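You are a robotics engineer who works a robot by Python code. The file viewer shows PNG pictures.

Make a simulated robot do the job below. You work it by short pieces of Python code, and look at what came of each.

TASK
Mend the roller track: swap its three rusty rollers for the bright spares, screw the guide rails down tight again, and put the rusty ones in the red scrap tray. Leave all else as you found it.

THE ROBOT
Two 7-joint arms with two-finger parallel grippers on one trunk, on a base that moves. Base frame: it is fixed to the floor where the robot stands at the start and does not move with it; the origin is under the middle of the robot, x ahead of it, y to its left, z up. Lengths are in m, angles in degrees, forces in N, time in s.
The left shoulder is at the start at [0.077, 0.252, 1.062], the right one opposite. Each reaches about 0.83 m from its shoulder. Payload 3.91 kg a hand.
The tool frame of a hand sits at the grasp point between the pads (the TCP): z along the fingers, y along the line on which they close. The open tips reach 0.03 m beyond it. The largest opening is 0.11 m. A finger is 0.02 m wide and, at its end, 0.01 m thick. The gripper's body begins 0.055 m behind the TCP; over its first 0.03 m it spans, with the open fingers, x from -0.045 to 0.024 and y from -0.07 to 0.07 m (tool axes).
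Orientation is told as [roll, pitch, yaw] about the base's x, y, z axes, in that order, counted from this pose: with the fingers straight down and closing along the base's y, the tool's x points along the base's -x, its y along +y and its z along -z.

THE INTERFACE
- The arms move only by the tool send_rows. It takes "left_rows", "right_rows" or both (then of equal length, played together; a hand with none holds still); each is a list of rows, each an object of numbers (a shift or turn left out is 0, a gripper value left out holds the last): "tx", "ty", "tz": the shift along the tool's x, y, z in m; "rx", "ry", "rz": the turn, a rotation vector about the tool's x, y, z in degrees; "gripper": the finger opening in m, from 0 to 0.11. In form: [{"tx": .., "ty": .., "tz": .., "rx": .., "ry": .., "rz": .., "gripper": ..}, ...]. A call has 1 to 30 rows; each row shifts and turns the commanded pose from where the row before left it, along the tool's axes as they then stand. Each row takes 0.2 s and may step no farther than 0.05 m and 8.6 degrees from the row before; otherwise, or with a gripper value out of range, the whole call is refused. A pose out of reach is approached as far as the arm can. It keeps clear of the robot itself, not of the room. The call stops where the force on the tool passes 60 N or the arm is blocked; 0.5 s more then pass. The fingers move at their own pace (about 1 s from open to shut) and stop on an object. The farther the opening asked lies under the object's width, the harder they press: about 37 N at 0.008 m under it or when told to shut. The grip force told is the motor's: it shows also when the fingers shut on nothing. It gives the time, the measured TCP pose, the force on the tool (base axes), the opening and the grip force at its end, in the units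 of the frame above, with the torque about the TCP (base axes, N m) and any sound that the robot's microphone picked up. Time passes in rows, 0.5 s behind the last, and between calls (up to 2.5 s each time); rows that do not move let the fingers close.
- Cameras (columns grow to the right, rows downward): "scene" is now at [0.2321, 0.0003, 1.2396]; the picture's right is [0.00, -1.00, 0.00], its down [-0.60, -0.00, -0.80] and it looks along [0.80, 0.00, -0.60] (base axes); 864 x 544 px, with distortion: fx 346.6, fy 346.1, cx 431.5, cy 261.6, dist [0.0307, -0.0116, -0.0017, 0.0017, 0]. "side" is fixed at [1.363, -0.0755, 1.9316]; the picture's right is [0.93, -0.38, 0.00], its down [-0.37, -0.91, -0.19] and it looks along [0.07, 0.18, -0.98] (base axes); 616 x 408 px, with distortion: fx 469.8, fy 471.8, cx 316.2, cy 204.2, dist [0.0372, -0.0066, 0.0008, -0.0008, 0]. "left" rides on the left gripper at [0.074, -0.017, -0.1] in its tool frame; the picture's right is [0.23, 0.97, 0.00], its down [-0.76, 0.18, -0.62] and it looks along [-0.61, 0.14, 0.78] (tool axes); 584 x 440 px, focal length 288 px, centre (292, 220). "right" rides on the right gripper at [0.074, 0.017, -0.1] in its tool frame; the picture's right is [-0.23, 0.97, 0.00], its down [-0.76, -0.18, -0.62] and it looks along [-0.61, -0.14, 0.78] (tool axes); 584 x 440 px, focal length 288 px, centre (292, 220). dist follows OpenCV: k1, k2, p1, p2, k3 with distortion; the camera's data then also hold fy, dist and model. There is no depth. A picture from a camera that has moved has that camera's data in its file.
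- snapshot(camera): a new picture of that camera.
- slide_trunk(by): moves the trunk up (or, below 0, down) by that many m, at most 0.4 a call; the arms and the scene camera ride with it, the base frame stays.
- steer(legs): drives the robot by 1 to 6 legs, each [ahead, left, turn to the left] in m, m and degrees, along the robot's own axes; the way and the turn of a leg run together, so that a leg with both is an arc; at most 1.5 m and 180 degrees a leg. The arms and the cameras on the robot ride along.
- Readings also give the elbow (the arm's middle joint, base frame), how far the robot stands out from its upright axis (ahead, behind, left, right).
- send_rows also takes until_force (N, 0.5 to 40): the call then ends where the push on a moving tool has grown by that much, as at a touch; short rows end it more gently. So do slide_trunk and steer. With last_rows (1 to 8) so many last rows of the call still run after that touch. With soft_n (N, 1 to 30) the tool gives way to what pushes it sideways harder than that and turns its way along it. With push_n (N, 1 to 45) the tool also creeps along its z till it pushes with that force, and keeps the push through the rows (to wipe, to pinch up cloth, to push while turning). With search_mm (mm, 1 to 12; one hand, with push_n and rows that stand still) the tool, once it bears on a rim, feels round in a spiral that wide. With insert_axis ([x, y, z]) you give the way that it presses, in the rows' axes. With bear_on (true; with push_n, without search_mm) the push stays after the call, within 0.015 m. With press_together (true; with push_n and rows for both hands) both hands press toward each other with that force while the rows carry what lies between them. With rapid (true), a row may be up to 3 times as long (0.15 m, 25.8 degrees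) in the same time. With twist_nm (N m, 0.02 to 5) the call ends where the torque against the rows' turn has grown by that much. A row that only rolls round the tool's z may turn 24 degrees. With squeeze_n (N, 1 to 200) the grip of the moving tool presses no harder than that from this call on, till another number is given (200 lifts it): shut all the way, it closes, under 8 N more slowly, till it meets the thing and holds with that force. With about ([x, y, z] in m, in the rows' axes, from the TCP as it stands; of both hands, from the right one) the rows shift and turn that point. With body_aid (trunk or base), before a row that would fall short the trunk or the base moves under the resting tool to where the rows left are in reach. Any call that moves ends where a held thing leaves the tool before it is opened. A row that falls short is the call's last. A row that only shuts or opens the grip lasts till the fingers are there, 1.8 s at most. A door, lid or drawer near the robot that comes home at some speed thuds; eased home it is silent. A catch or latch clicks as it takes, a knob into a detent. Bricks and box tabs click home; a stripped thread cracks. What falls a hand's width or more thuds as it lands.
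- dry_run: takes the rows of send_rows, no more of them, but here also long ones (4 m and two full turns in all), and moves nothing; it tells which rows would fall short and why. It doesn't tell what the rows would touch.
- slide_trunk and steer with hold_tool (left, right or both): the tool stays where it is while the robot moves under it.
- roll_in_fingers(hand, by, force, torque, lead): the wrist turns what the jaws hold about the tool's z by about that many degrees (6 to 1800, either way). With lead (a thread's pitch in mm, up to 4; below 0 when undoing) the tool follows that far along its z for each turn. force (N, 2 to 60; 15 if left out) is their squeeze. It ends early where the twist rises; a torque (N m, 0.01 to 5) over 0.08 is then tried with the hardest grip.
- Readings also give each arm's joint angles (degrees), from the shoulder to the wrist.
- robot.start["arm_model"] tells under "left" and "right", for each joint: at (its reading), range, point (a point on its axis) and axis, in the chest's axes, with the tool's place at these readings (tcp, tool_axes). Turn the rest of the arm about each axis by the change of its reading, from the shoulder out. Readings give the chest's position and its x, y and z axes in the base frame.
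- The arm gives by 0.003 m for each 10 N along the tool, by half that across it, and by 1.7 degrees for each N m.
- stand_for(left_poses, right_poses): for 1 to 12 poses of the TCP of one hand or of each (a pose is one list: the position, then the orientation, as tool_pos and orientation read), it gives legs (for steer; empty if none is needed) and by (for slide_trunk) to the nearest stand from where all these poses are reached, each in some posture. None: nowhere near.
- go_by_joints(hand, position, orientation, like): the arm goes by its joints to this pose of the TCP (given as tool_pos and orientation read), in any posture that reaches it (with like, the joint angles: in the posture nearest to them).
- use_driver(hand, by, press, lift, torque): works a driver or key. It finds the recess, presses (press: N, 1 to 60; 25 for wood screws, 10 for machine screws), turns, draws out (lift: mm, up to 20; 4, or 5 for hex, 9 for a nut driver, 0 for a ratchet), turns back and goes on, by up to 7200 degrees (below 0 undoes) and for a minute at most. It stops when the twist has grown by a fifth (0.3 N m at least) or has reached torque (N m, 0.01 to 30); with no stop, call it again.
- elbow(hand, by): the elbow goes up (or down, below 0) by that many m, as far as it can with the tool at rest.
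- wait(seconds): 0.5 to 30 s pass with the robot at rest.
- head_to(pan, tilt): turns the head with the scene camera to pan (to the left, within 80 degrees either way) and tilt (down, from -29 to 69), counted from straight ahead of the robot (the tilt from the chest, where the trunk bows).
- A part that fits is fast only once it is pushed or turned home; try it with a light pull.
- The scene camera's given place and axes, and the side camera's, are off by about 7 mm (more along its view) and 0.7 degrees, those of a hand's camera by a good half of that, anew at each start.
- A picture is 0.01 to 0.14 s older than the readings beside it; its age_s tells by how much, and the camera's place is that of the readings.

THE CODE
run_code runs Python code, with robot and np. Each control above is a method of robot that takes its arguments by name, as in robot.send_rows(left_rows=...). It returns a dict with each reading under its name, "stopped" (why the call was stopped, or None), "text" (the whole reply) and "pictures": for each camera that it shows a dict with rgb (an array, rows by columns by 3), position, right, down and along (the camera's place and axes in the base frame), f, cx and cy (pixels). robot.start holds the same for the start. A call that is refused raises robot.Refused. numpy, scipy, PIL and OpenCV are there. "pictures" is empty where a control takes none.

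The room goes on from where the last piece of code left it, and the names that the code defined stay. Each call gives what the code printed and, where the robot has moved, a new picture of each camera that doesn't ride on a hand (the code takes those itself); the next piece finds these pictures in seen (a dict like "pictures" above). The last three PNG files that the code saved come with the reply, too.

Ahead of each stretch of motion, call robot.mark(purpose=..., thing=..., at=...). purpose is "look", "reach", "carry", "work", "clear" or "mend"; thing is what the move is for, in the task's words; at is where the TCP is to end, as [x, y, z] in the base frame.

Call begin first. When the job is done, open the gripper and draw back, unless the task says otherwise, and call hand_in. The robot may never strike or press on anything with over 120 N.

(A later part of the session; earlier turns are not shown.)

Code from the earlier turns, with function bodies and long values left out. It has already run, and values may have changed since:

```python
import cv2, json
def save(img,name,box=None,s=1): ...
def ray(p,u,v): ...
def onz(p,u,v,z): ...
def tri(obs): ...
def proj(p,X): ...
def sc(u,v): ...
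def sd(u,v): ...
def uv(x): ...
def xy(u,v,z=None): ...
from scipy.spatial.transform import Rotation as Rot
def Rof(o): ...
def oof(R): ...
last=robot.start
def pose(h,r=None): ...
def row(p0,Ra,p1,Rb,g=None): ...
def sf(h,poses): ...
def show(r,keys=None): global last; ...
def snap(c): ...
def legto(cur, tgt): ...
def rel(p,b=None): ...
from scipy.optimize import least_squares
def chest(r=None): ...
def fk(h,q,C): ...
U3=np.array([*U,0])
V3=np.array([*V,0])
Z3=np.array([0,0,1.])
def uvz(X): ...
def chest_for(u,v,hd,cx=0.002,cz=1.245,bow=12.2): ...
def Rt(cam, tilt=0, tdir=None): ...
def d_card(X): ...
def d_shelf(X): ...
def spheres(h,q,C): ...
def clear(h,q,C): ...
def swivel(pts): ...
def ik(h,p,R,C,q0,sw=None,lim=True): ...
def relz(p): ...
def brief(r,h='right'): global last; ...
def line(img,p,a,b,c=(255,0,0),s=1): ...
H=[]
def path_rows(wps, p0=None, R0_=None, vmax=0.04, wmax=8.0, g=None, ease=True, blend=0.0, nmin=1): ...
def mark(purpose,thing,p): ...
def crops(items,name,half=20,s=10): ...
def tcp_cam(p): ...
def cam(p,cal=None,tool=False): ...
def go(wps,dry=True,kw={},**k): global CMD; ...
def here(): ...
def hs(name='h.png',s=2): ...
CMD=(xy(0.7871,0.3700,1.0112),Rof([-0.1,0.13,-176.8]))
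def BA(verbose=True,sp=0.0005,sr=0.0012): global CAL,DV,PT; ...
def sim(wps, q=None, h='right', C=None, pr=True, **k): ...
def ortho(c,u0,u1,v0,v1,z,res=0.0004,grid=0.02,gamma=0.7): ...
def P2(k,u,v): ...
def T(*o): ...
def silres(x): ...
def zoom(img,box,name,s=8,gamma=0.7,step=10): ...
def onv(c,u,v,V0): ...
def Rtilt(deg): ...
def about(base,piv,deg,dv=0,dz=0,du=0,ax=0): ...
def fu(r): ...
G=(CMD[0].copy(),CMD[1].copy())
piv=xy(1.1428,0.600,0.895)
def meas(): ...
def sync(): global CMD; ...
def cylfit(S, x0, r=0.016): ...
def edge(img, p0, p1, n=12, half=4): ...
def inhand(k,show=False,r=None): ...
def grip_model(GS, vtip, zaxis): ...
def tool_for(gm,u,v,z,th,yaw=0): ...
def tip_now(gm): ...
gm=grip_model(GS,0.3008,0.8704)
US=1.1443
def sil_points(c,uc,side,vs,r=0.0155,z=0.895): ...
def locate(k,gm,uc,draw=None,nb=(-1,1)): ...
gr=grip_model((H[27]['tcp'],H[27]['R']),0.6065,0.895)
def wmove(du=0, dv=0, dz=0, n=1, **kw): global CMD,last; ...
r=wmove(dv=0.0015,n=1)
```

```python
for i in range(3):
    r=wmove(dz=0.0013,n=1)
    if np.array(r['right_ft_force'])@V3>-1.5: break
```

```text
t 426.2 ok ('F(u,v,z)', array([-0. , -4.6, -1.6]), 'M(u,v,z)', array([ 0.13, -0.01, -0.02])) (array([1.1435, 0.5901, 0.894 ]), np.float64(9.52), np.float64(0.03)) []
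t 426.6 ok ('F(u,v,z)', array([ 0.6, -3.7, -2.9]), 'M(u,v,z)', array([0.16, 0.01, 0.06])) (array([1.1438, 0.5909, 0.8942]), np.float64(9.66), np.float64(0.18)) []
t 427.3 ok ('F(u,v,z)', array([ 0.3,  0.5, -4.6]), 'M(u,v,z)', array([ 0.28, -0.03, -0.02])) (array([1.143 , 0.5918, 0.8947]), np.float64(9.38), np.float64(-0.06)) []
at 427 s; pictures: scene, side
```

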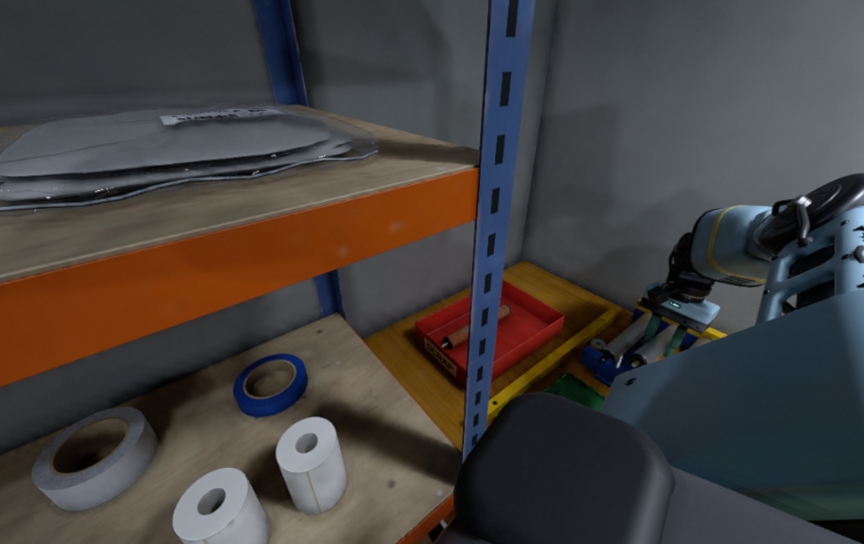

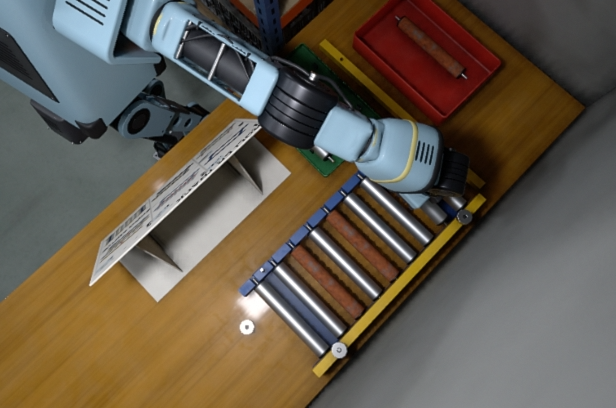

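```python
def step(wps,**k):
    global CMD,last
    rows=path_rows(wps,p0=CMD[0],R0_=CMD[1],vmax=k.pop('vmax',0.0025),wmax=k.pop('wmax',1.0),ease=False)
    r=robot.send_rows(right_rows=rows,**k);last=r
    CMD=(np.array(wps[-1][0]),wps[-1][1])
    print('t',r['clock'],r['stopped'],fu(r),tip_now(gm),[l for l in r['text'].split('\n') if 'sound' in l or 'heard' in l])
    if r['stopped']: sync()
    return r
print(uvz(CMD[0]+CMD[1]@gm['tip']))
r=step([tool_for(gm,US,0.5935,0.8952,8.0),tool_for(gm,US,0.597,0.8948,6.3)],until_force=8)
if not r['stopped']: r=step([tool_for(gm,US,0.600,0.8946,5.7),tool_for(gm,US,0.6043,0.8944,5.4)],until_force=8)
```

```text
[[1.1443 0.592  0.8974]]
t 428.4 None ('F(u,v,z)', array([ 0.2, -0.6, -2.7]), 'M(u,v,z)', array([ 0.03,  0.  , -0.03])) (array([1.1431, 0.5965, 0.8954]), np.float64(6.38), np.float64(-0.01)) []
t 429.3 None ('F(u,v,z)', array([-0.7, -5.7, -1.6]), 'M(u,v,z)', array([-0.07, -0.02, -0.04])) (array([1.1437, 0.6012, 0.8941]), np.float64(5.63), np.float64(-0.07)) []
at 429 s; pictures: scene, side
```

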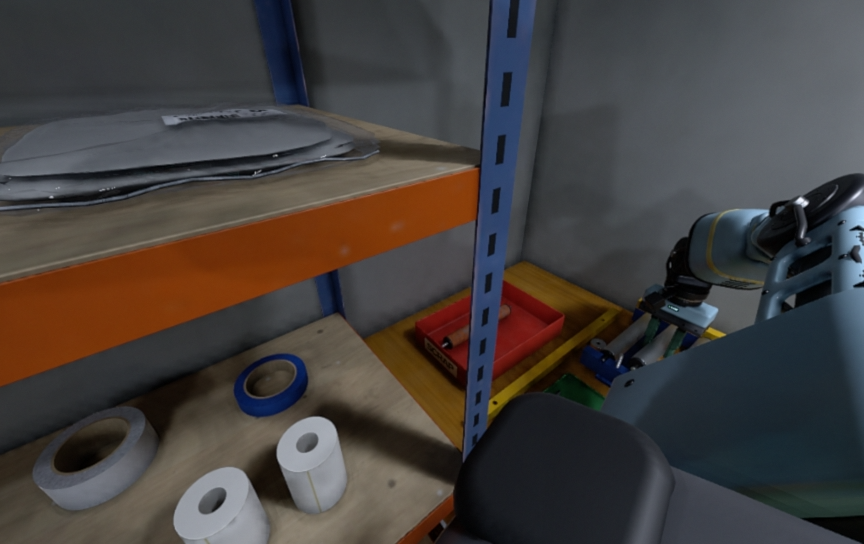

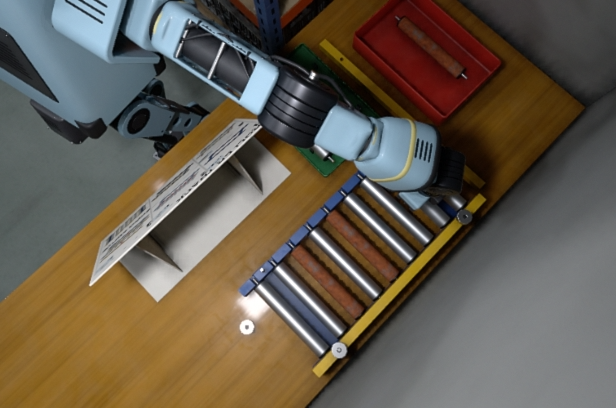

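```python
r=step([tool_for(gm,US,0.6040,0.8944,4.0)],wmax=0.7,until_force=8)
```

```text
t 430.4 None ('F(u,v,z)', array([ 0.7, -1.4, -2.5]), 'M(u,v,z)', array([0.01, 0.01, 0.04])) (array([1.1426, 0.6043, 0.8947]), np.float64(3.74), np.float64(0.0)) []
at 430 s; pictures: scene, side
```

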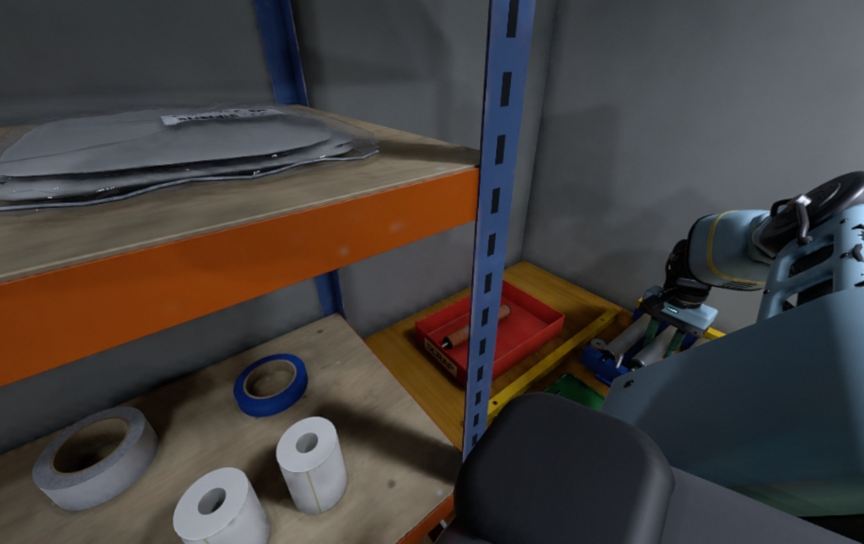

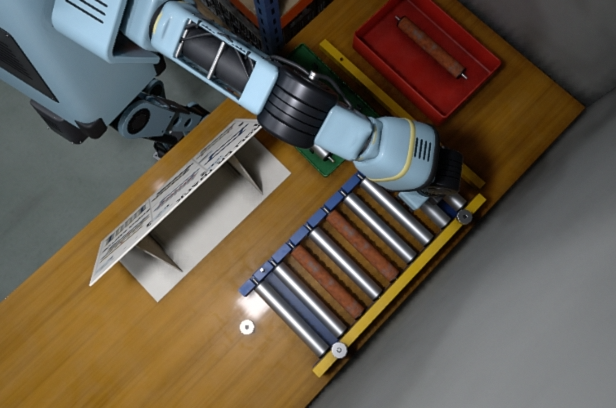

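```python
r=step([tool_for(gm,US,0.6040,0.8944,0.0)],wmax=1.0,until_force=8);p=hs('h0.png')
```

```text
t 431.7 None ('F(u,v,z)', array([ 0.2, -0. , -1.8]), 'M(u,v,z)', array([-0.02,  0.02,  0.05])) (array([1.1428, 0.6048, 0.8953]), np.float64(0.16), np.float64(-0.04)) []
H 37 [1.1439 0.4863 0.9133] [  0.05   0.06 -67.08]
at 432 s; pictures: scene, side, h0.png
```

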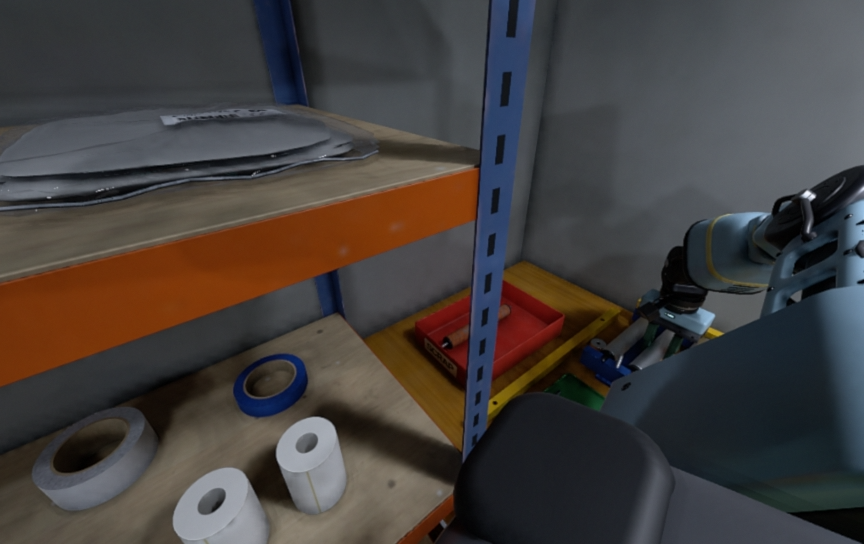

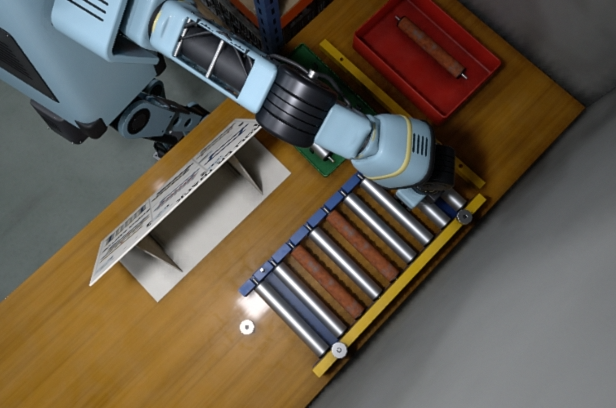

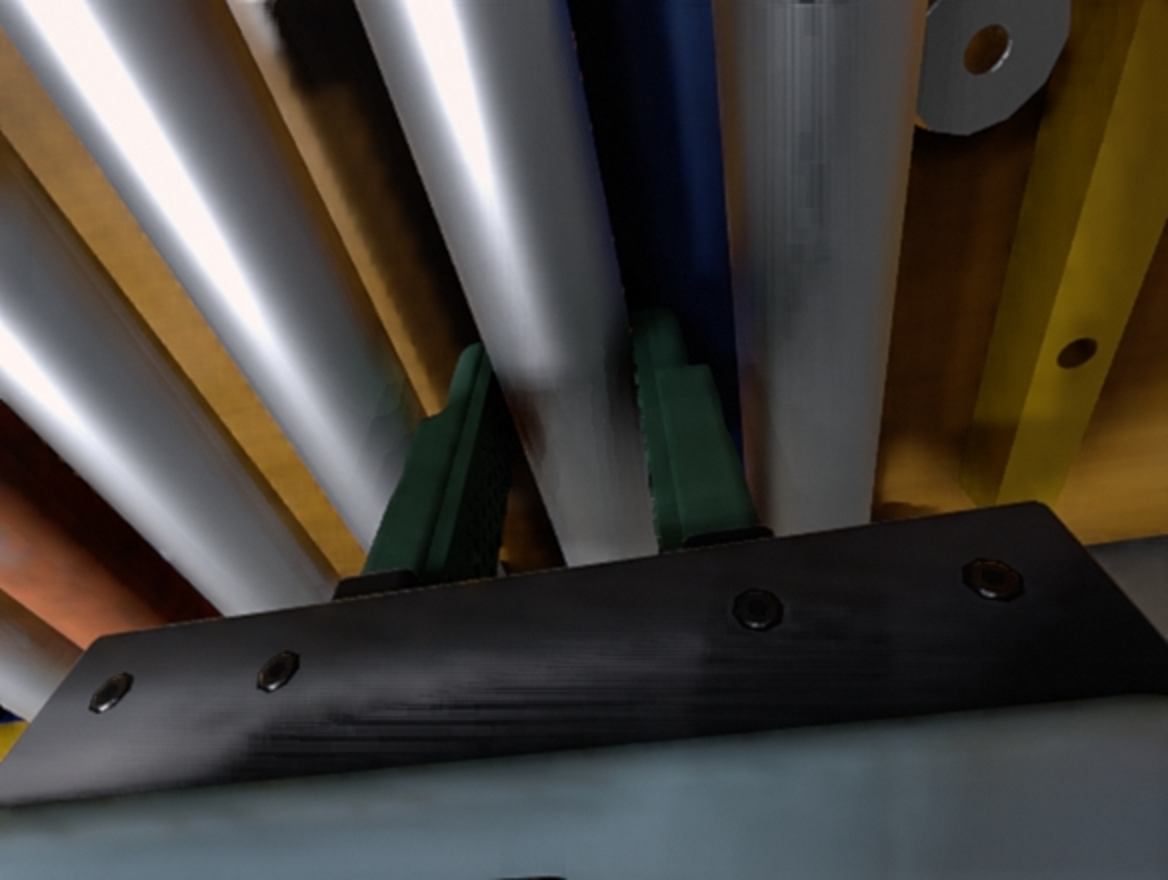

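```python
mark('clear','spare roller',xy(1.143,0.486,0.965))
r=robot.send_rows(right_rows=[dict(gripper=0.042)]);last=r
w=[(xy(1.1443,0.486,0.968),Rt(90)),(xy(0.979,0.4865,0.968),Rt(90)),(xy(0.979,0.4865,0.948),Rt(90))]
sim(w)
mark('reach','rusty roller',xy(0.979,0.4865,0.913))
r=go(w,blend=0.5);p=hs()
```

```text
sim [1.144 0.486 0.968] [  41.  110.  -86.   65.  -42.   54. -138.] sw -33 clr [0.113 0.148 0.092] worst [0.095 0.148 0.092] margin 33
  sim [0.979 0.486 0.968] [  55.  124. -113.   77.  -34.   45. -156.] sw -24 clr [0.139 0.148 0.092] worst [0.095 0.148 0.092] margin 16
  sim [0.979 0.486 0.948] [  57.  122. -116.   75.  -33.   44. -157.] sw -23 clr [0.131 0.148 0.092] worst [0.095 0.148 0.092] margin 15
t 434.3 stop None | uvz [0.9782 0.4874 0.9481] o [0.0, 0.0, -66.9] F [-0.6, -0.4, 0.7] M [-0.02, 0.02, 0.01] w 0.0419 0.0
   q [  56.8  122.3 -115.8   75.2  -32.9   43.9 -157. ] sw -23 clr [0.131 0.148 0.09 ]
   >> right joints allow a turn about the tool's z of: [360.0, -30.0]
   >> stops so far: 1
H 38 [0.9796 0.4891 0.9489] [  0.15   0.05 -67.06]
at 434 s; pictures: scene, side, h.png
```

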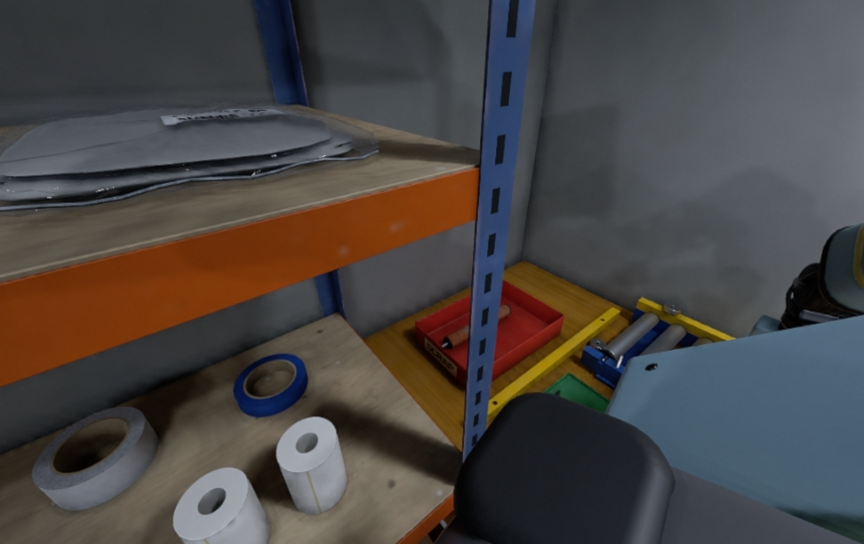

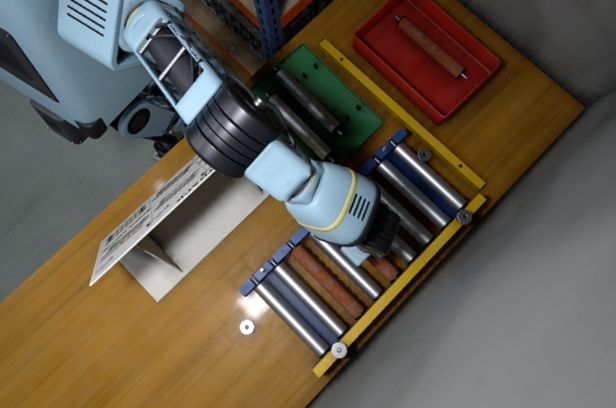

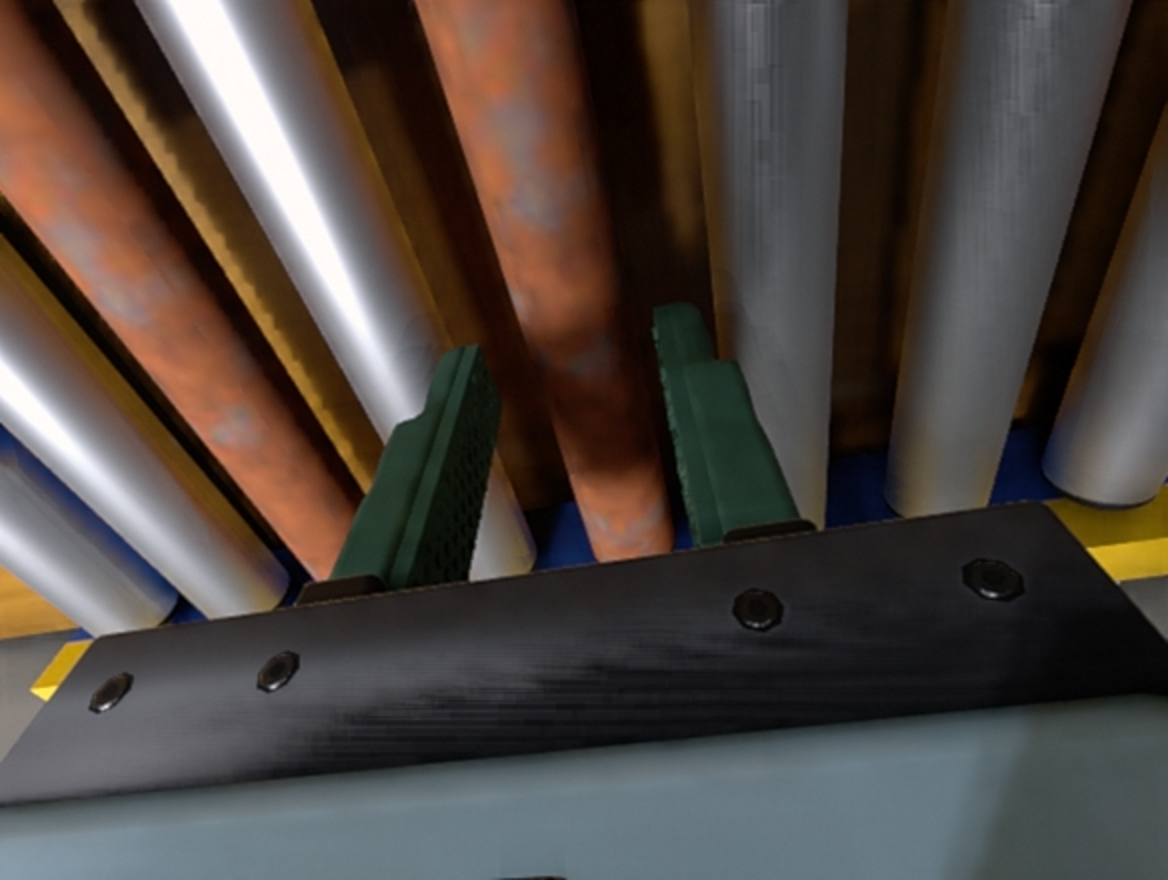

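```python
def extract(uc):
    global G,piv,gm,last
    r=go([(xy(uc,0.4865,0.9127),Rt(90))],vmax=0.018,g=0.042)
    r=robot.send_rows(right_rows=[dict(gripper=0.0),{},{}]);brief(r);print(fu(r));p=hs('h0.png')
    gm=grip_model(meas(),0.6045,0.895);print(tip_now(gm));locate(len(H)-1,gm,uc)
    G=(CMD[0].copy(),CMD[1].copy());piv=xy(uc,0.599,0.895)
    mark('work','rusty roller',xy(uc,0.466,0.926))
    r=step([about(G,piv,0.8,-0.0008),about(G,piv,4.0,-0.0010),about(G,piv,5.7,-0.0020)],vmax=0.003,wmax=1.2,until_force=9);p=hs(None);locate(len(H)-1,gm,uc)
    if r['stopped']: return False
    r=step([about(G,piv,5.8,-0.002,ax=-0.020)],vmax=0.005,until_force=8)
    return not r['stopped']
print(extract(0.979));p=hs()
```

```text
t 435.3 stop None | uvz [0.9793 0.4861 0.913 ] o [0.0, 0.0, -67.0] F [-0.3, 0.1, 0.0] M [0.02, -0.02, -0.04] w 0.0419 0.1
   q [  61.2  118.4 -121.9   72.9  -31.6   40.8 -157.8] sw -21 clr [0.113 0.148 0.092]
   >> right joints allow a turn about the tool's z of: [360.0, -30.0]
   >> stops so far: 1
t 436.2 stop None | uvz [0.9794 0.486  0.913 ] o [0.0, 0.0, -67.0] F [-0.4, 0.9, -0.8] M [0.11, 0.09, -0.01] w 0.0309 37.5
   q [  61.2  118.4 -121.9   72.9  -31.6   40.8 -157.8] sw -21 clr [0.113 0.148 0.092]
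   >> right joints allow a turn about the tool's z of: [360.0, -30.0]
   >> stops so far: 1
('F(u,v,z)', array([-0. , -1. , -0.8]), 'M(u,v,z)', array([ 0.14, -0.04, -0.01]))
H 39 [0.9791 0.4863 0.9122] [  0.03   0.17 -67.06]
(array([0.9792, 0.6045, 0.895 ]), np.float64(0.0), np.float64(-0.03))
39 du,dz mm [-0.64  0.73] dyaw -0.07 n 55 rms 0.28 tip [0.9782 0.6046 0.8956] raw [0.979  0.6046 0.8949]
t 437.6 None ('F(u,v,z)', array([ 0.2, -0.5, -0.7]), 'M(u,v,z)', array([-0.13,  0.04,  0.  ])) (array([0.978 , 0.6016, 0.8963]), np.float64(5.45), np.float64(0.04)) []
H 40 [0.9774 0.4858 0.9247] [  0.04   5.58 -66.93]
40 du,dz mm [0.57 0.06] dyaw -0.32 n 55 rms 0.97 tip [0.9775 0.6019 0.8964] raw [0.9776 0.6019 0.8963]
t 438.8 None ('F(u,v,z)', array([ 0.8,  0.2, -2.6]), 'M(u,v,z)', array([-0.01,  0.01,  0.03])) (array([0.977 , 0.5829, 0.8984]), np.float64(5.34), np.float64(-0.12)) []
True
H 41 [0.9768 0.467  0.9267] [ -0.03   5.44 -67.14]
at 439 s; pictures: scene, side, h0.png, h.png
```

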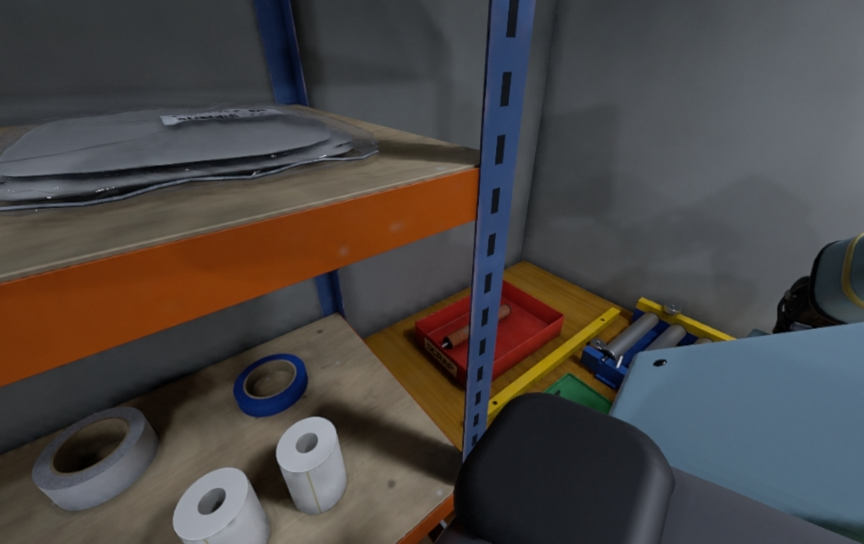

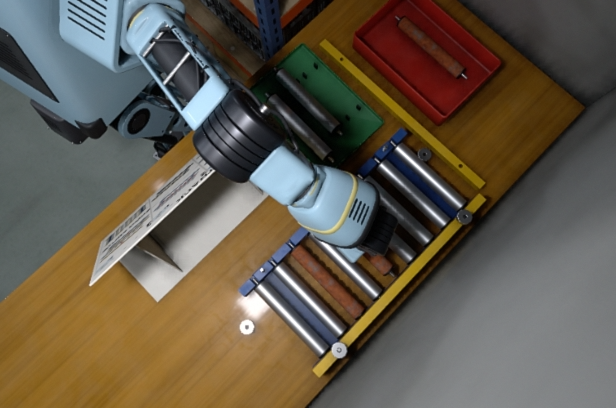

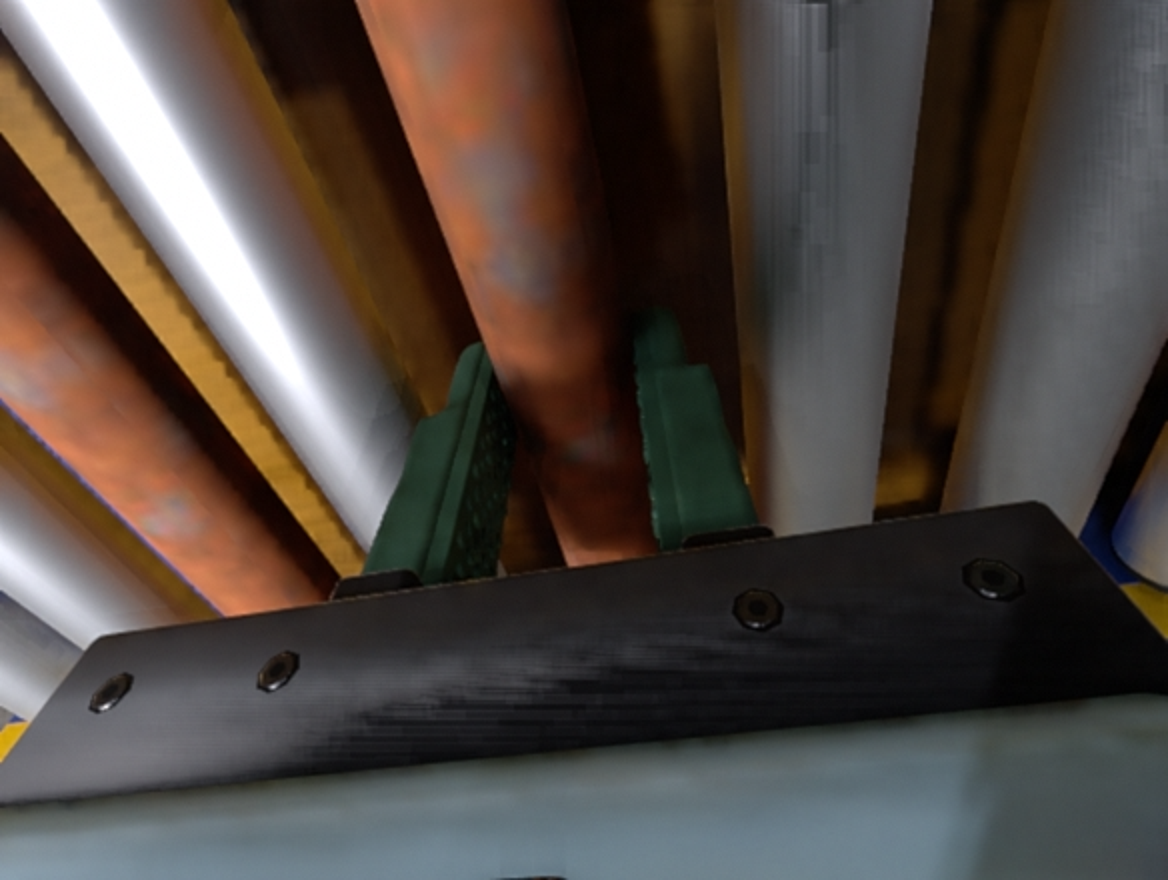

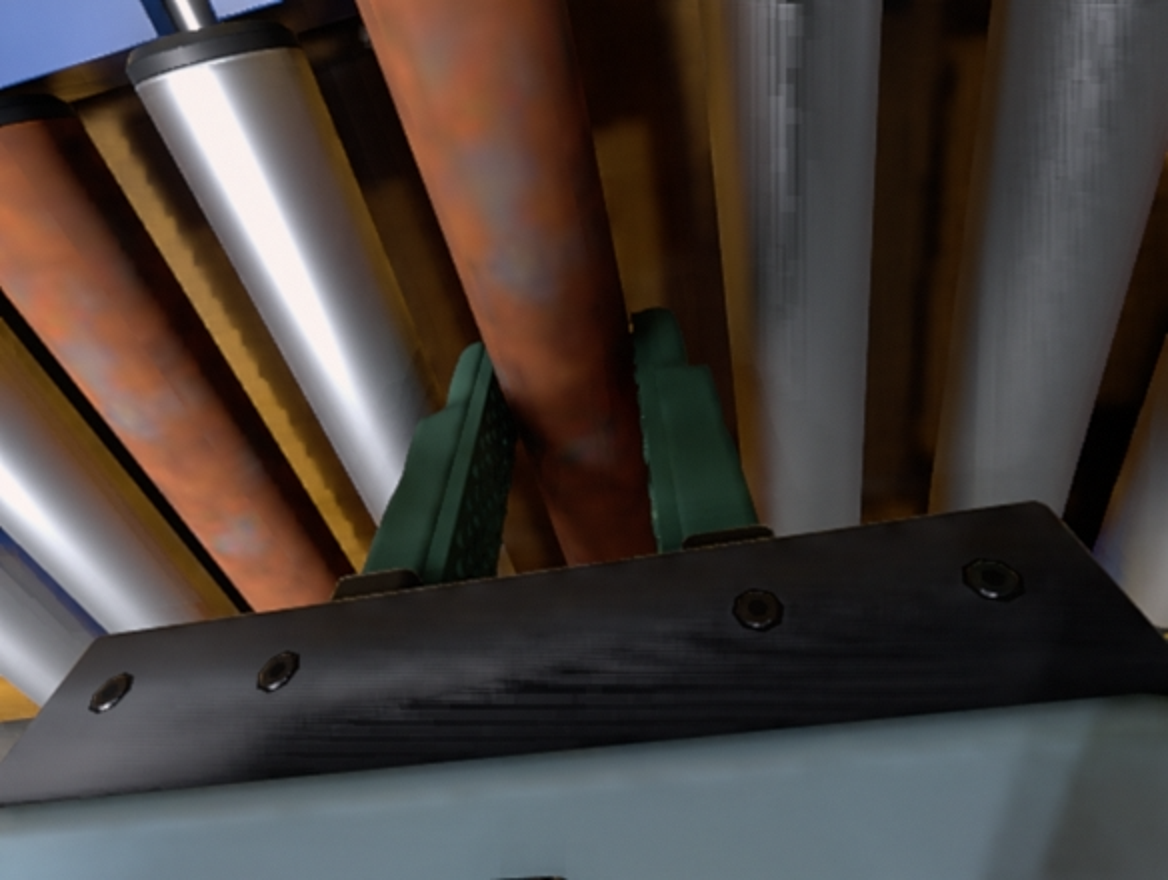

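```python
print(uv(onz(seen['side'],400,17,0.868)),uv(onz(seen['side'],465,76,0.868)))
up=about(G,piv,5.7,-0.002,ax=-0.022,dz=0.065)
RT=Rt(90,7,0);UT=1.408
w=[up,(xy(1.15,0.34,1.03),Rt(90)),(xy(UT-0.035,0.272,1.0),Rt(90,5,0)),(xy(UT,0.272,0.955),RT),(xy(UT,0.272,0.897),RT)]
s2=[(xy(UT-0.008,0.272,0.965),RT),(xy(1.139,0.152,0.975),Rt(89)),(xy(1.139,0.152,0.888),Rt(89)),(xy(1.139,0.152,0.98),Rt(89)),(xy(1.10,0.36,0.99),Rt(90)),tool_for(gm,0.978,0.575,0.955,9),tool_for(gm,0.978,0.586,0.8935,9)]
sim(w+s2)
```

```text
[1.457  0.1691] [1.4522 0.3882]
  sim [0.979 0.465 0.991] [  54.  127. -110.   78.  -33.   53. -157.] sw -26 clr [0.147 0.148 0.094] worst [0.127 0.148 0.094] margin 14
  sim [1.15 0.34 1.03] [  23.  133.  -72.  106.  -41.   38. -120.] sw -24 clr [0.147 0.148 0.238] worst [0.119 0.148 0.094] margin 14
  sim [1.373 0.272 1.   ] [-16. 121. -20.  84. -45.  45. -99.] sw -34 clr [0.164 0.108 0.306] worst [0.119 0.108 0.094] margin 14
  sim [1.408 0.272 0.955] [ -34.  118.   -6.   75.  -45.   42. -100.] sw -34 clr [0.152 0.095 0.306] worst [0.119 0.095 0.094] margin 14
  sim [1.408 0.272 0.897] [ -49.  117.    3.   70.  -42.   37. -102.] sw -30 clr [0.142 0.087 0.306] worst [0.119 0.087 0.094] margin 14
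  sim [1.4   0.272 0.965] [-29. 118.  -9.  78. -46.  42. -99.] sw -34 clr [0.153 0.1   0.306] worst [0.119 0.087 0.094] margin 14
  sim [1.139 0.152 0.975] [-13. 146. -52. 139. -56.  -1. -80.] sw 1 clr [0.071 0.056 0.416] worst [0.071 0.056 0.094] margin 1
  sim [1.139 0.152 0.888] [-41. 143. -40. 132. -48. -18. -81.] sw 16 clr [0.077 0.034 0.421] worst [0.071 0.034 0.094] margin 1
  sim [1.139 0.152 0.98 ] [-11. 146. -52. 139. -57.   1. -79.] sw -1 clr [0.071 0.056 0.416] worst [0.071 0.034 0.094] margin 1
  sim [1.1  0.36 0.99] [  35.  130.  -86.  105.  -50.   36. -121.] sw -27 clr [0.118 0.148 0.218] worst [0.067 0.034 0.094] margin 1
  sim [0.978 0.461 0.99 ] [  60.  128. -110.   76.  -37.   59. -155.] sw -31 clr [0.14  0.148 0.087] worst [0.067 0.034 0.087] margin 1
  sim [0.978 0.472 0.929] [  68.  120. -121.   69.  -35.   55. -158.] sw -29 clr [0.105 0.148 0.076] worst [0.067 0.034 0.076] margin 1
at 439 s; pictures: none, as the robot has not moved
```

```python
for mid in [(1.2,0.39,1.0),(1.24,0.385,1.0),(1.27,0.38,1.0)]:
    w=[up,(xy(*mid),Rt(90)),(xy(UT-0.02,0.28,0.99),Rt(90,5,0)),(xy(UT,0.274,0.955),RT),(xy(UT,0.274,0.897),RT)]
    print(mid);sim(w+s2)
```

```text
(1.2, 0.39, 1.0)
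  sim [0.979 0.465 0.991] [  54.  127. -110.   78.  -33.   53. -157.] sw -26 clr [0.147 0.148 0.094] worst [0.127 0.148 0.094] margin 14
  sim [1.2  0.39 1.  ] [  24.  120.  -67.   88.  -46.   47. -119.] sw -32 clr [0.153 0.148 0.188] worst [0.127 0.148 0.094] margin 14
  sim [1.388 0.28  0.99 ] [-18. 109.  -5.  79. -63.  55. -92.] sw -51 clr [0.131 0.123 0.291] worst [0.127 0.123 0.094] margin 14
  sim [1.408 0.274 0.955] [-34. 110.   6.  75. -61.  49. -93.] sw -47 clr [0.13  0.111 0.299] worst [0.127 0.111 0.094] margin 14
  sim [1.408 0.274 0.897] [-51. 112.  14.  70. -55.  42. -97.] sw -40 clr [0.125 0.098 0.303] worst [0.125 0.098 0.094] margin 14
  sim [1.4   0.272 0.965] [-27. 109.   2.  78. -64.  50. -91.] sw -50 clr [0.127 0.118 0.297] worst [0.125 0.098 0.094] margin 14
  sim [1.139 0.152 0.975] [  3. 136. -55. 139. -94.  16. -47.] sw -17 clr [0.071 0.056 0.382] worst [0.071 0.056 0.094] margin 5
  sim [1.139 0.152 0.888] [   3.  115.  -55.  132. -121.   27.  -27.] sw -27 clr [0.064 0.056 0.318] worst [0.064 0.056 0.094] margin 5
  sim [1.139 0.152 0.98 ] [ -1. 139. -54. 139. -89.  12. -50.] sw -12 clr [0.071 0.056 0.396] worst [0.064 0.056 0.094] margin 5
  sim [1.1  0.36 0.99] [  40.  129.  -87.  105.  -54.   39. -118.] sw -31 clr [0.118 0.148 0.218] worst [0.064 0.056 0.094] margin 5
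  sim [0.978 0.461 0.99 ] [  63.  128. -110.   76.  -41.   60. -153.] sw -35 clr [0.137 0.148 0.087] worst [0.064 0.056 0.087] margin 5
  sim [0.978 0.472 0.929] [  72.  121. -121.   69.  -39.   57. -156.] sw -32 clr [0.102 0.148 0.076] worst [0.064 0.056 0.076] margin 5
(1.24, 0.385, 1.0)
  sim [0.979 0.465 0.991] [  54.  127. -110.   78.  -33.   53. -157.] sw -26 clr [0.147 0.148 0.094] worst [0.127 0.148 0.094] margin 14
  sim [1.24  0.385 1.   ] [  20.  116.  -58.   83.  -50.   52. -115.] sw -37 clr [0.144 0.146 0.193] worst [0.127 0.146 0.094] margin 14
  sim [1.388 0.28  0.99 ] [-17. 107.  -2.  79. -67.  58. -90.] sw -55 clr [0.122 0.127 0.289] worst [0.12  0.127 0.094] margin 14
  sim [1.408 0.274 0.955] [-34. 108.   8.  75. -63.  50. -92.] sw -50 clr [0.124 0.113 0.297] worst [0.12  0.113 0.094] margin 14
  sim [1.408 0.274 0.897] [-52. 111.  16.  70. -57.  42. -96.] sw -42 clr [0.121 0.1   0.302] worst [0.12  0.1   0.094] margin 14
  sim [1.4   0.272 0.965] [-27. 107.   4.  78. -67.  52. -90.] sw -53 clr [0.12  0.121 0.295] worst [0.12  0.1   0.094] margin 14
  sim [1.139 0.152 0.975] [  9. 133. -56. 139. -94.  21. -48.] sw -22 clr [0.071 0.056 0.367] worst [0.071 0.056 0.094] margin 5
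  sim [1.139 0.152 0.888] [   7.  114.  -57.  132. -119.   29.  -30.] sw -30 clr [0.06  0.056 0.313] worst [0.06  0.056 0.094] margin 5
  sim [1.139 0.152 0.98 ] [  7. 136. -56. 139. -91.  19. -50.] sw -19 clr [0.071 0.056 0.378] worst [0.06  0.056 0.094] margin 5
  sim [1.1  0.36 0.99] [  41.  129.  -87.  105.  -55.   39. -117.] sw -32 clr [0.118 0.148 0.218] worst [0.06  0.056 0.094] margin 5
  sim [0.978 0.461 0.99 ] [  64.  128. -110.   76.  -41.   61. -152.] sw -36 clr [0.136 0.148 0.087] worst [0.06  0.056 0.087] margin 5
  sim [0.978 0.472 0.929] [  72.  121. -121.   69.  -40.   57. -156.] sw -33 clr [0.101 0.148 0.076] worst [0.06  0.056 0.076] margin 5
(1.27, 0.38, 1.0)
  sim [0.979 0.465 0.991] [  54.  127. -110.   78.  -33.   53. -157.] sw -26 clr [0.147 0.148 0.094] worst [0.127 0.148 0.094] margin 14
  sim [1.27 0.38 1.  ] [  17.  112.  -50.   79.  -53.   56. -111.] sw -42 clr [0.136 0.143 0.198] worst [0.127 0.143 0.094] margin 14
  sim [1.388 0.28  0.99 ] [-17. 105.  -0.  79. -70.  59. -90.] sw -58 clr [0.115 0.129 0.287] worst [0.112 0.129 0.094] margin 14
  sim [1.408 0.274 0.955] [-35. 108.  10.  75. -65.  51. -91.] sw -52 clr [0.12  0.115 0.296] worst [0.112 0.115 0.094] margin 14
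  sim [1.408 0.274 0.897] [-52. 110.  17.  70. -58.  43. -95.] sw -43 clr [0.119 0.101 0.301] worst [0.112 0.101 0.094] margin 14
  sim [1.4   0.272 0.965] [-28. 106.   6.  78. -69.  53. -89.] sw -55 clr [0.116 0.122 0.294] worst [0.112 0.101 0.094] margin 14
  sim [1.139 0.152 0.975] [ 12. 132. -57. 139. -94.  24. -49.] sw -25 clr [0.071 0.056 0.36 ] worst [0.071 0.056 0.094] margin 5
  sim [1.139 0.152 0.888] [  10.  114.  -59.  132. -119.   30.  -31.] sw -31 clr [0.057 0.056 0.31 ] worst [0.057 0.056 0.094] margin 5
  sim [1.139 0.152 0.98 ] [ 10. 134. -57. 139. -92.  22. -50.] sw -23 clr [0.071 0.056 0.368] worst [0.057 0.056 0.094] margin 5
  sim [1.1  0.36 0.99] [  42.  129.  -87.  105.  -56.   40. -117.] sw -32 clr [0.118 0.148 0.218] worst [0.057 0.056 0.094] margin 5
  sim [0.978 0.461 0.99 ] [  64.  129. -110.   76.  -42.   61. -152.] sw -36 clr [0.135 0.148 0.087] worst [0.057 0.056 0.087] margin 5
  sim [0.978 0.472 0.929] [  73.  121. -121.   69.  -40.   57. -155.] sw -33 clr [0.101 0.148 0.076] worst [0.057 0.056 0.076] margin 5
at 439 s; pictures: none, as the robot has not moved
```

```python
def to_tray(UT,RT,mid):
    global CMD,last
    up=about(G,piv,5.7,-0.002,ax=-0.022,dz=0.065)
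    w=[up]+[(xy(*m),Rt(90)) for m in mid]+[(xy(UT-0.02,0.28,0.99),RT),(xy(UT,0.274,0.955),RT),(xy(UT,0.274,0.897),RT)]
    mark('carry','rusty roller',xy(UT,0.274,0.888))
    r=go(w,blend=0.7)
    if r is None or r['stopped']: return False
    r=go([(xy(UT,0.274,0.880),RT)],vmax=0.003,ease=False,dry=False,kw=dict(until_force=2.5));print(fu(r))
    CMD=(xy(UT,0.274,CMD[0][2]),RT);p=hs('h0.png')
    return CMD[0][2]<0.892
ok=to_tray(UT,RT,[(1.24,0.385,1.0)]);print(ok)
if ok:
    mark('clear','rusty roller',xy(UT,0.274,0.96))
    last=robot.send_rows(right_rows=[dict(gripper=0.040)])
    w=[(xy(UT-0.008,0.272,0.965),RT),(xy(1.139,0.152,0.965),Rt(89))]
    sim(w);mark('reach','spare roller',xy(1.139,0.152,0.888))
    r=go(w,blend=0.6);p=hs()
    save(ortho(cam(p),1.04,1.24,0.06,0.32,0.8704,res=0.0003,grid=0.01),'o1.png')
```

```text
t 442.8 stop None | uvz [1.4083 0.2724 0.8978] o [7.3, -0.1, -66.9] F [-4.5, -0.1, 1.8] M [0.03, 0.04, 0.05] w 0.0309 37.1
   q [-44.8 110.7  10.5  72.4 -57.1  41.9 -94.9] sw -42 clr [0.123 0.097 0.303]
   >> right joints allow a turn about the tool's z of: [330.0, -80.0]
   >> stops so far: 1
t 444.2 stop stopped in row 5 (right hand): the force on the tool changed by as much as was asked; the commanded pose now lies on the row's line, as far along as the tool got | uvz [1.4076 0.2755 0.8895] o [7.2, 0.0, -66.9] F [0.7, 0.4, -2.7] M [-0.03, -0.01, -0.03] w 0.0309 36.8
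   q [-48.2 111.1  12.3  70.9 -55.5  41.1 -96.2] sw -40 clr [0.122 0.095 0.302]
   >> right joints allow a turn about the tool's z of: [330.0, -80.0]
   >> stops so far: 1
   >> stopped in row 5 (right hand): the force on the tool changed by as much as was asked; the commanded pose now lies on the row's line, as far along as the tool got
   synced [1.408  0.2759 0.8885] [  7.2    0.04 -66.99]
('F(u,v,z)', array([ 0.8, -0.1, -2.7]), 'M(u,v,z)', array([-0.03, -0.  , -0.03]))
H 42 [1.4084 0.2763 0.8884] [  7.2    0.07 -67.09]
True
  sim [1.4   0.272 0.965] [-20. 108.  -2.  79. -64.  51. -90.] sw -51 clr [0.124 0.116 0.297] worst [0.122 0.099 0.297] margin 22
  sim [1.139 0.152 0.965] [  4. 136. -56. 139. -98.  14. -44.] sw -15 clr [0.071 0.056 0.386] worst [0.071 0.056 0.297] margin 5
t 448.2 stop None | uvz [1.1399 0.1515 0.9668] o [0.3, -0.3, -68.3] F [-0.1, 0.5, 0.5] M [-0.03, 0.01, -0.01] w 0.0399 0.0
   q [  7.5 134.7 -56.4 139.3 -97.   17.8 -44.6] sw -19 clr [0.073 0.055 0.376]
   >> right joints allow a turn about the tool's z of: [220.0, -200.0]
   >> stops so far: 1
H 43 [1.1396 0.1527 0.966 ] [  0.27  -0.08 -68.33]
at 448 s; pictures: scene, side, h0.png, h.png, o1.png
```

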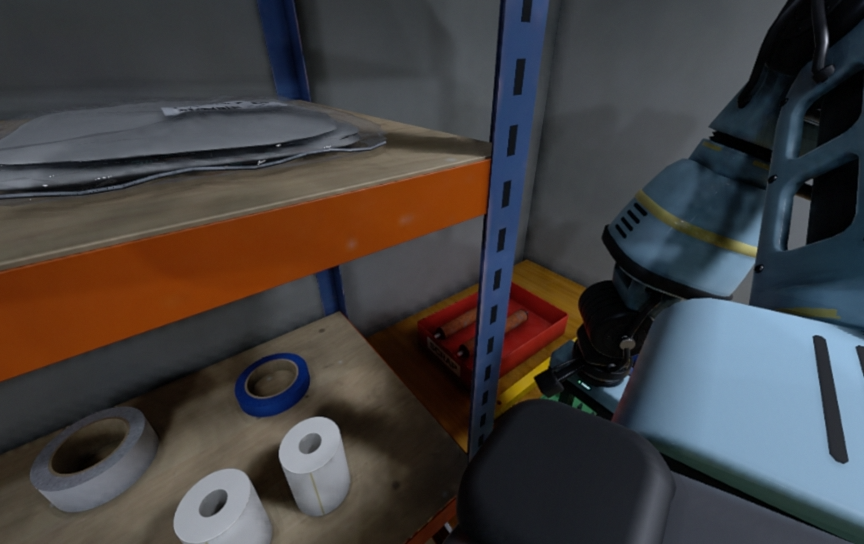

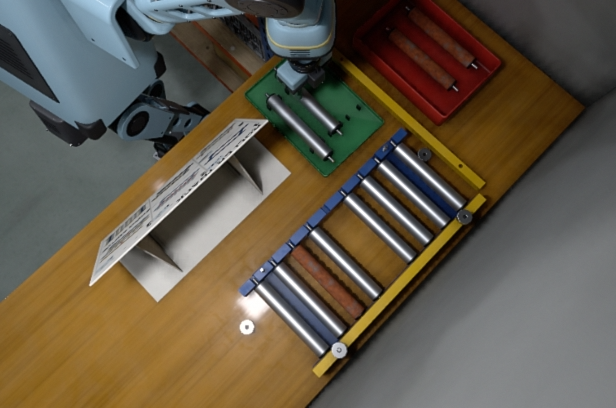

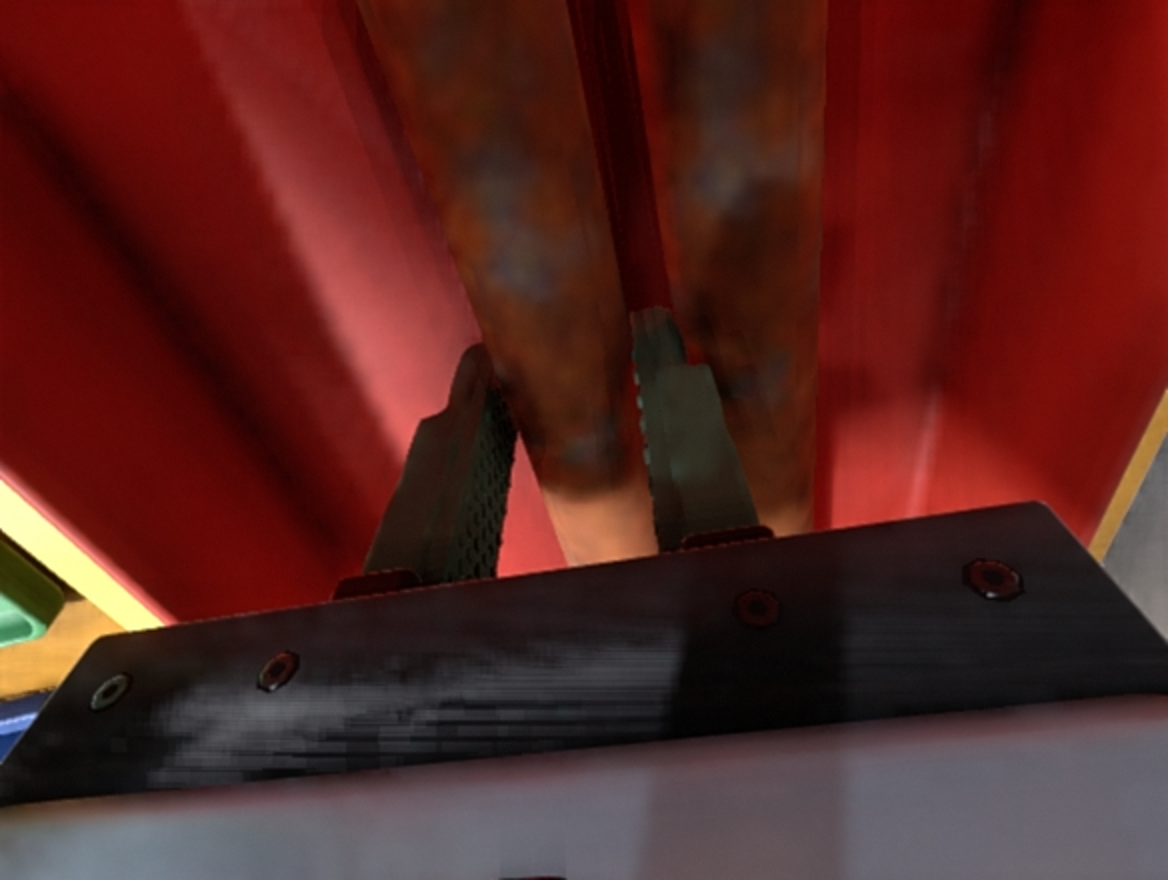

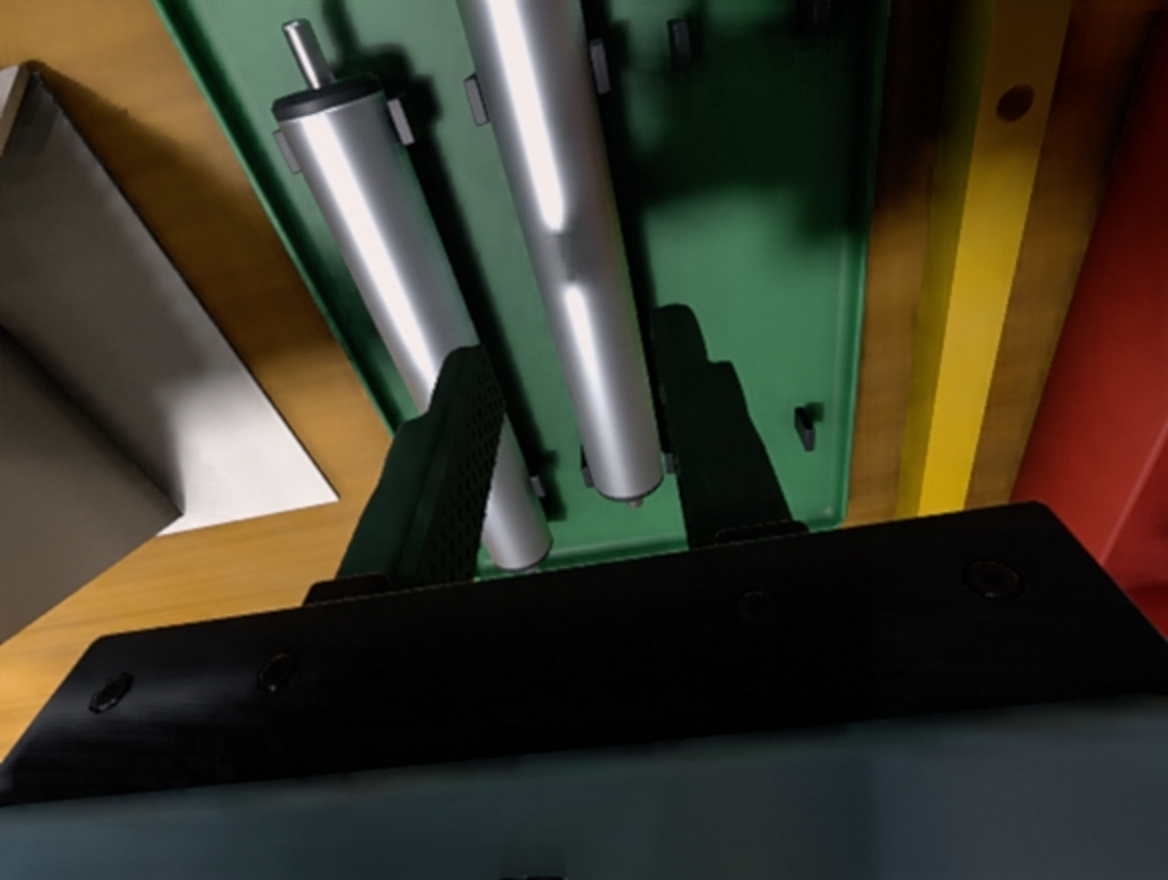

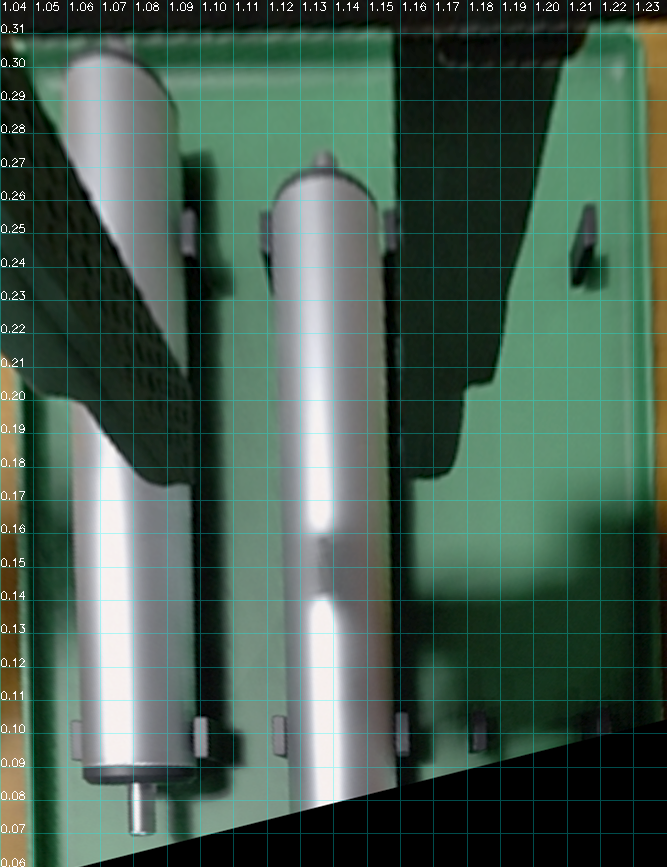

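```python
sync()
r=go([(xy(1.1405,0.152,0.93),Rt(88.1)),(xy(1.1405,0.152,0.888),Rt(88.1))],vmax=0.022,g=0.040,blend=0.5);print(fu(r));p=hs('h0.png');print(uvz(meas()[0]),inhand(len(H)-1))
```

```text
synced [1.1397 0.1521 0.966 ] [  0.28  -0.19 -68.32]
t 449.7 stop None | uvz [1.1406 0.1511 0.8888] o [-0.2, 0.2, -68.9] F [-0.1, 0.1, 1.1] M [-0.01, -0.01, 0.01] w 0.0399 0.0
   q [   6.3  114.8  -56.5  131.9 -118.5   28.2  -29.1] sw -29 clr [0.063 0.056 0.315]
   >> right joints allow a turn about the tool's z of: [210.0, -200.0]
   >> stops so far: 1
('F(u,v,z)', array([-0.1, -0.1,  1.1]), 'M(u,v,z)', array([-0.01,  0.01,  0.01]))
H 44 [1.1398 0.1527 0.888 ] [ -0.22   0.2  -68.91]
44 y,z mm [ 1.4  15.95] yaw,pitch deg [ 0.08 -0.95] n 29 rms 0.45
[[1.1402 0.1519 0.888 ]] [ 0.0014  0.016   0.0013 -0.0166]
at 450 s; pictures: scene, side, h0.png
```

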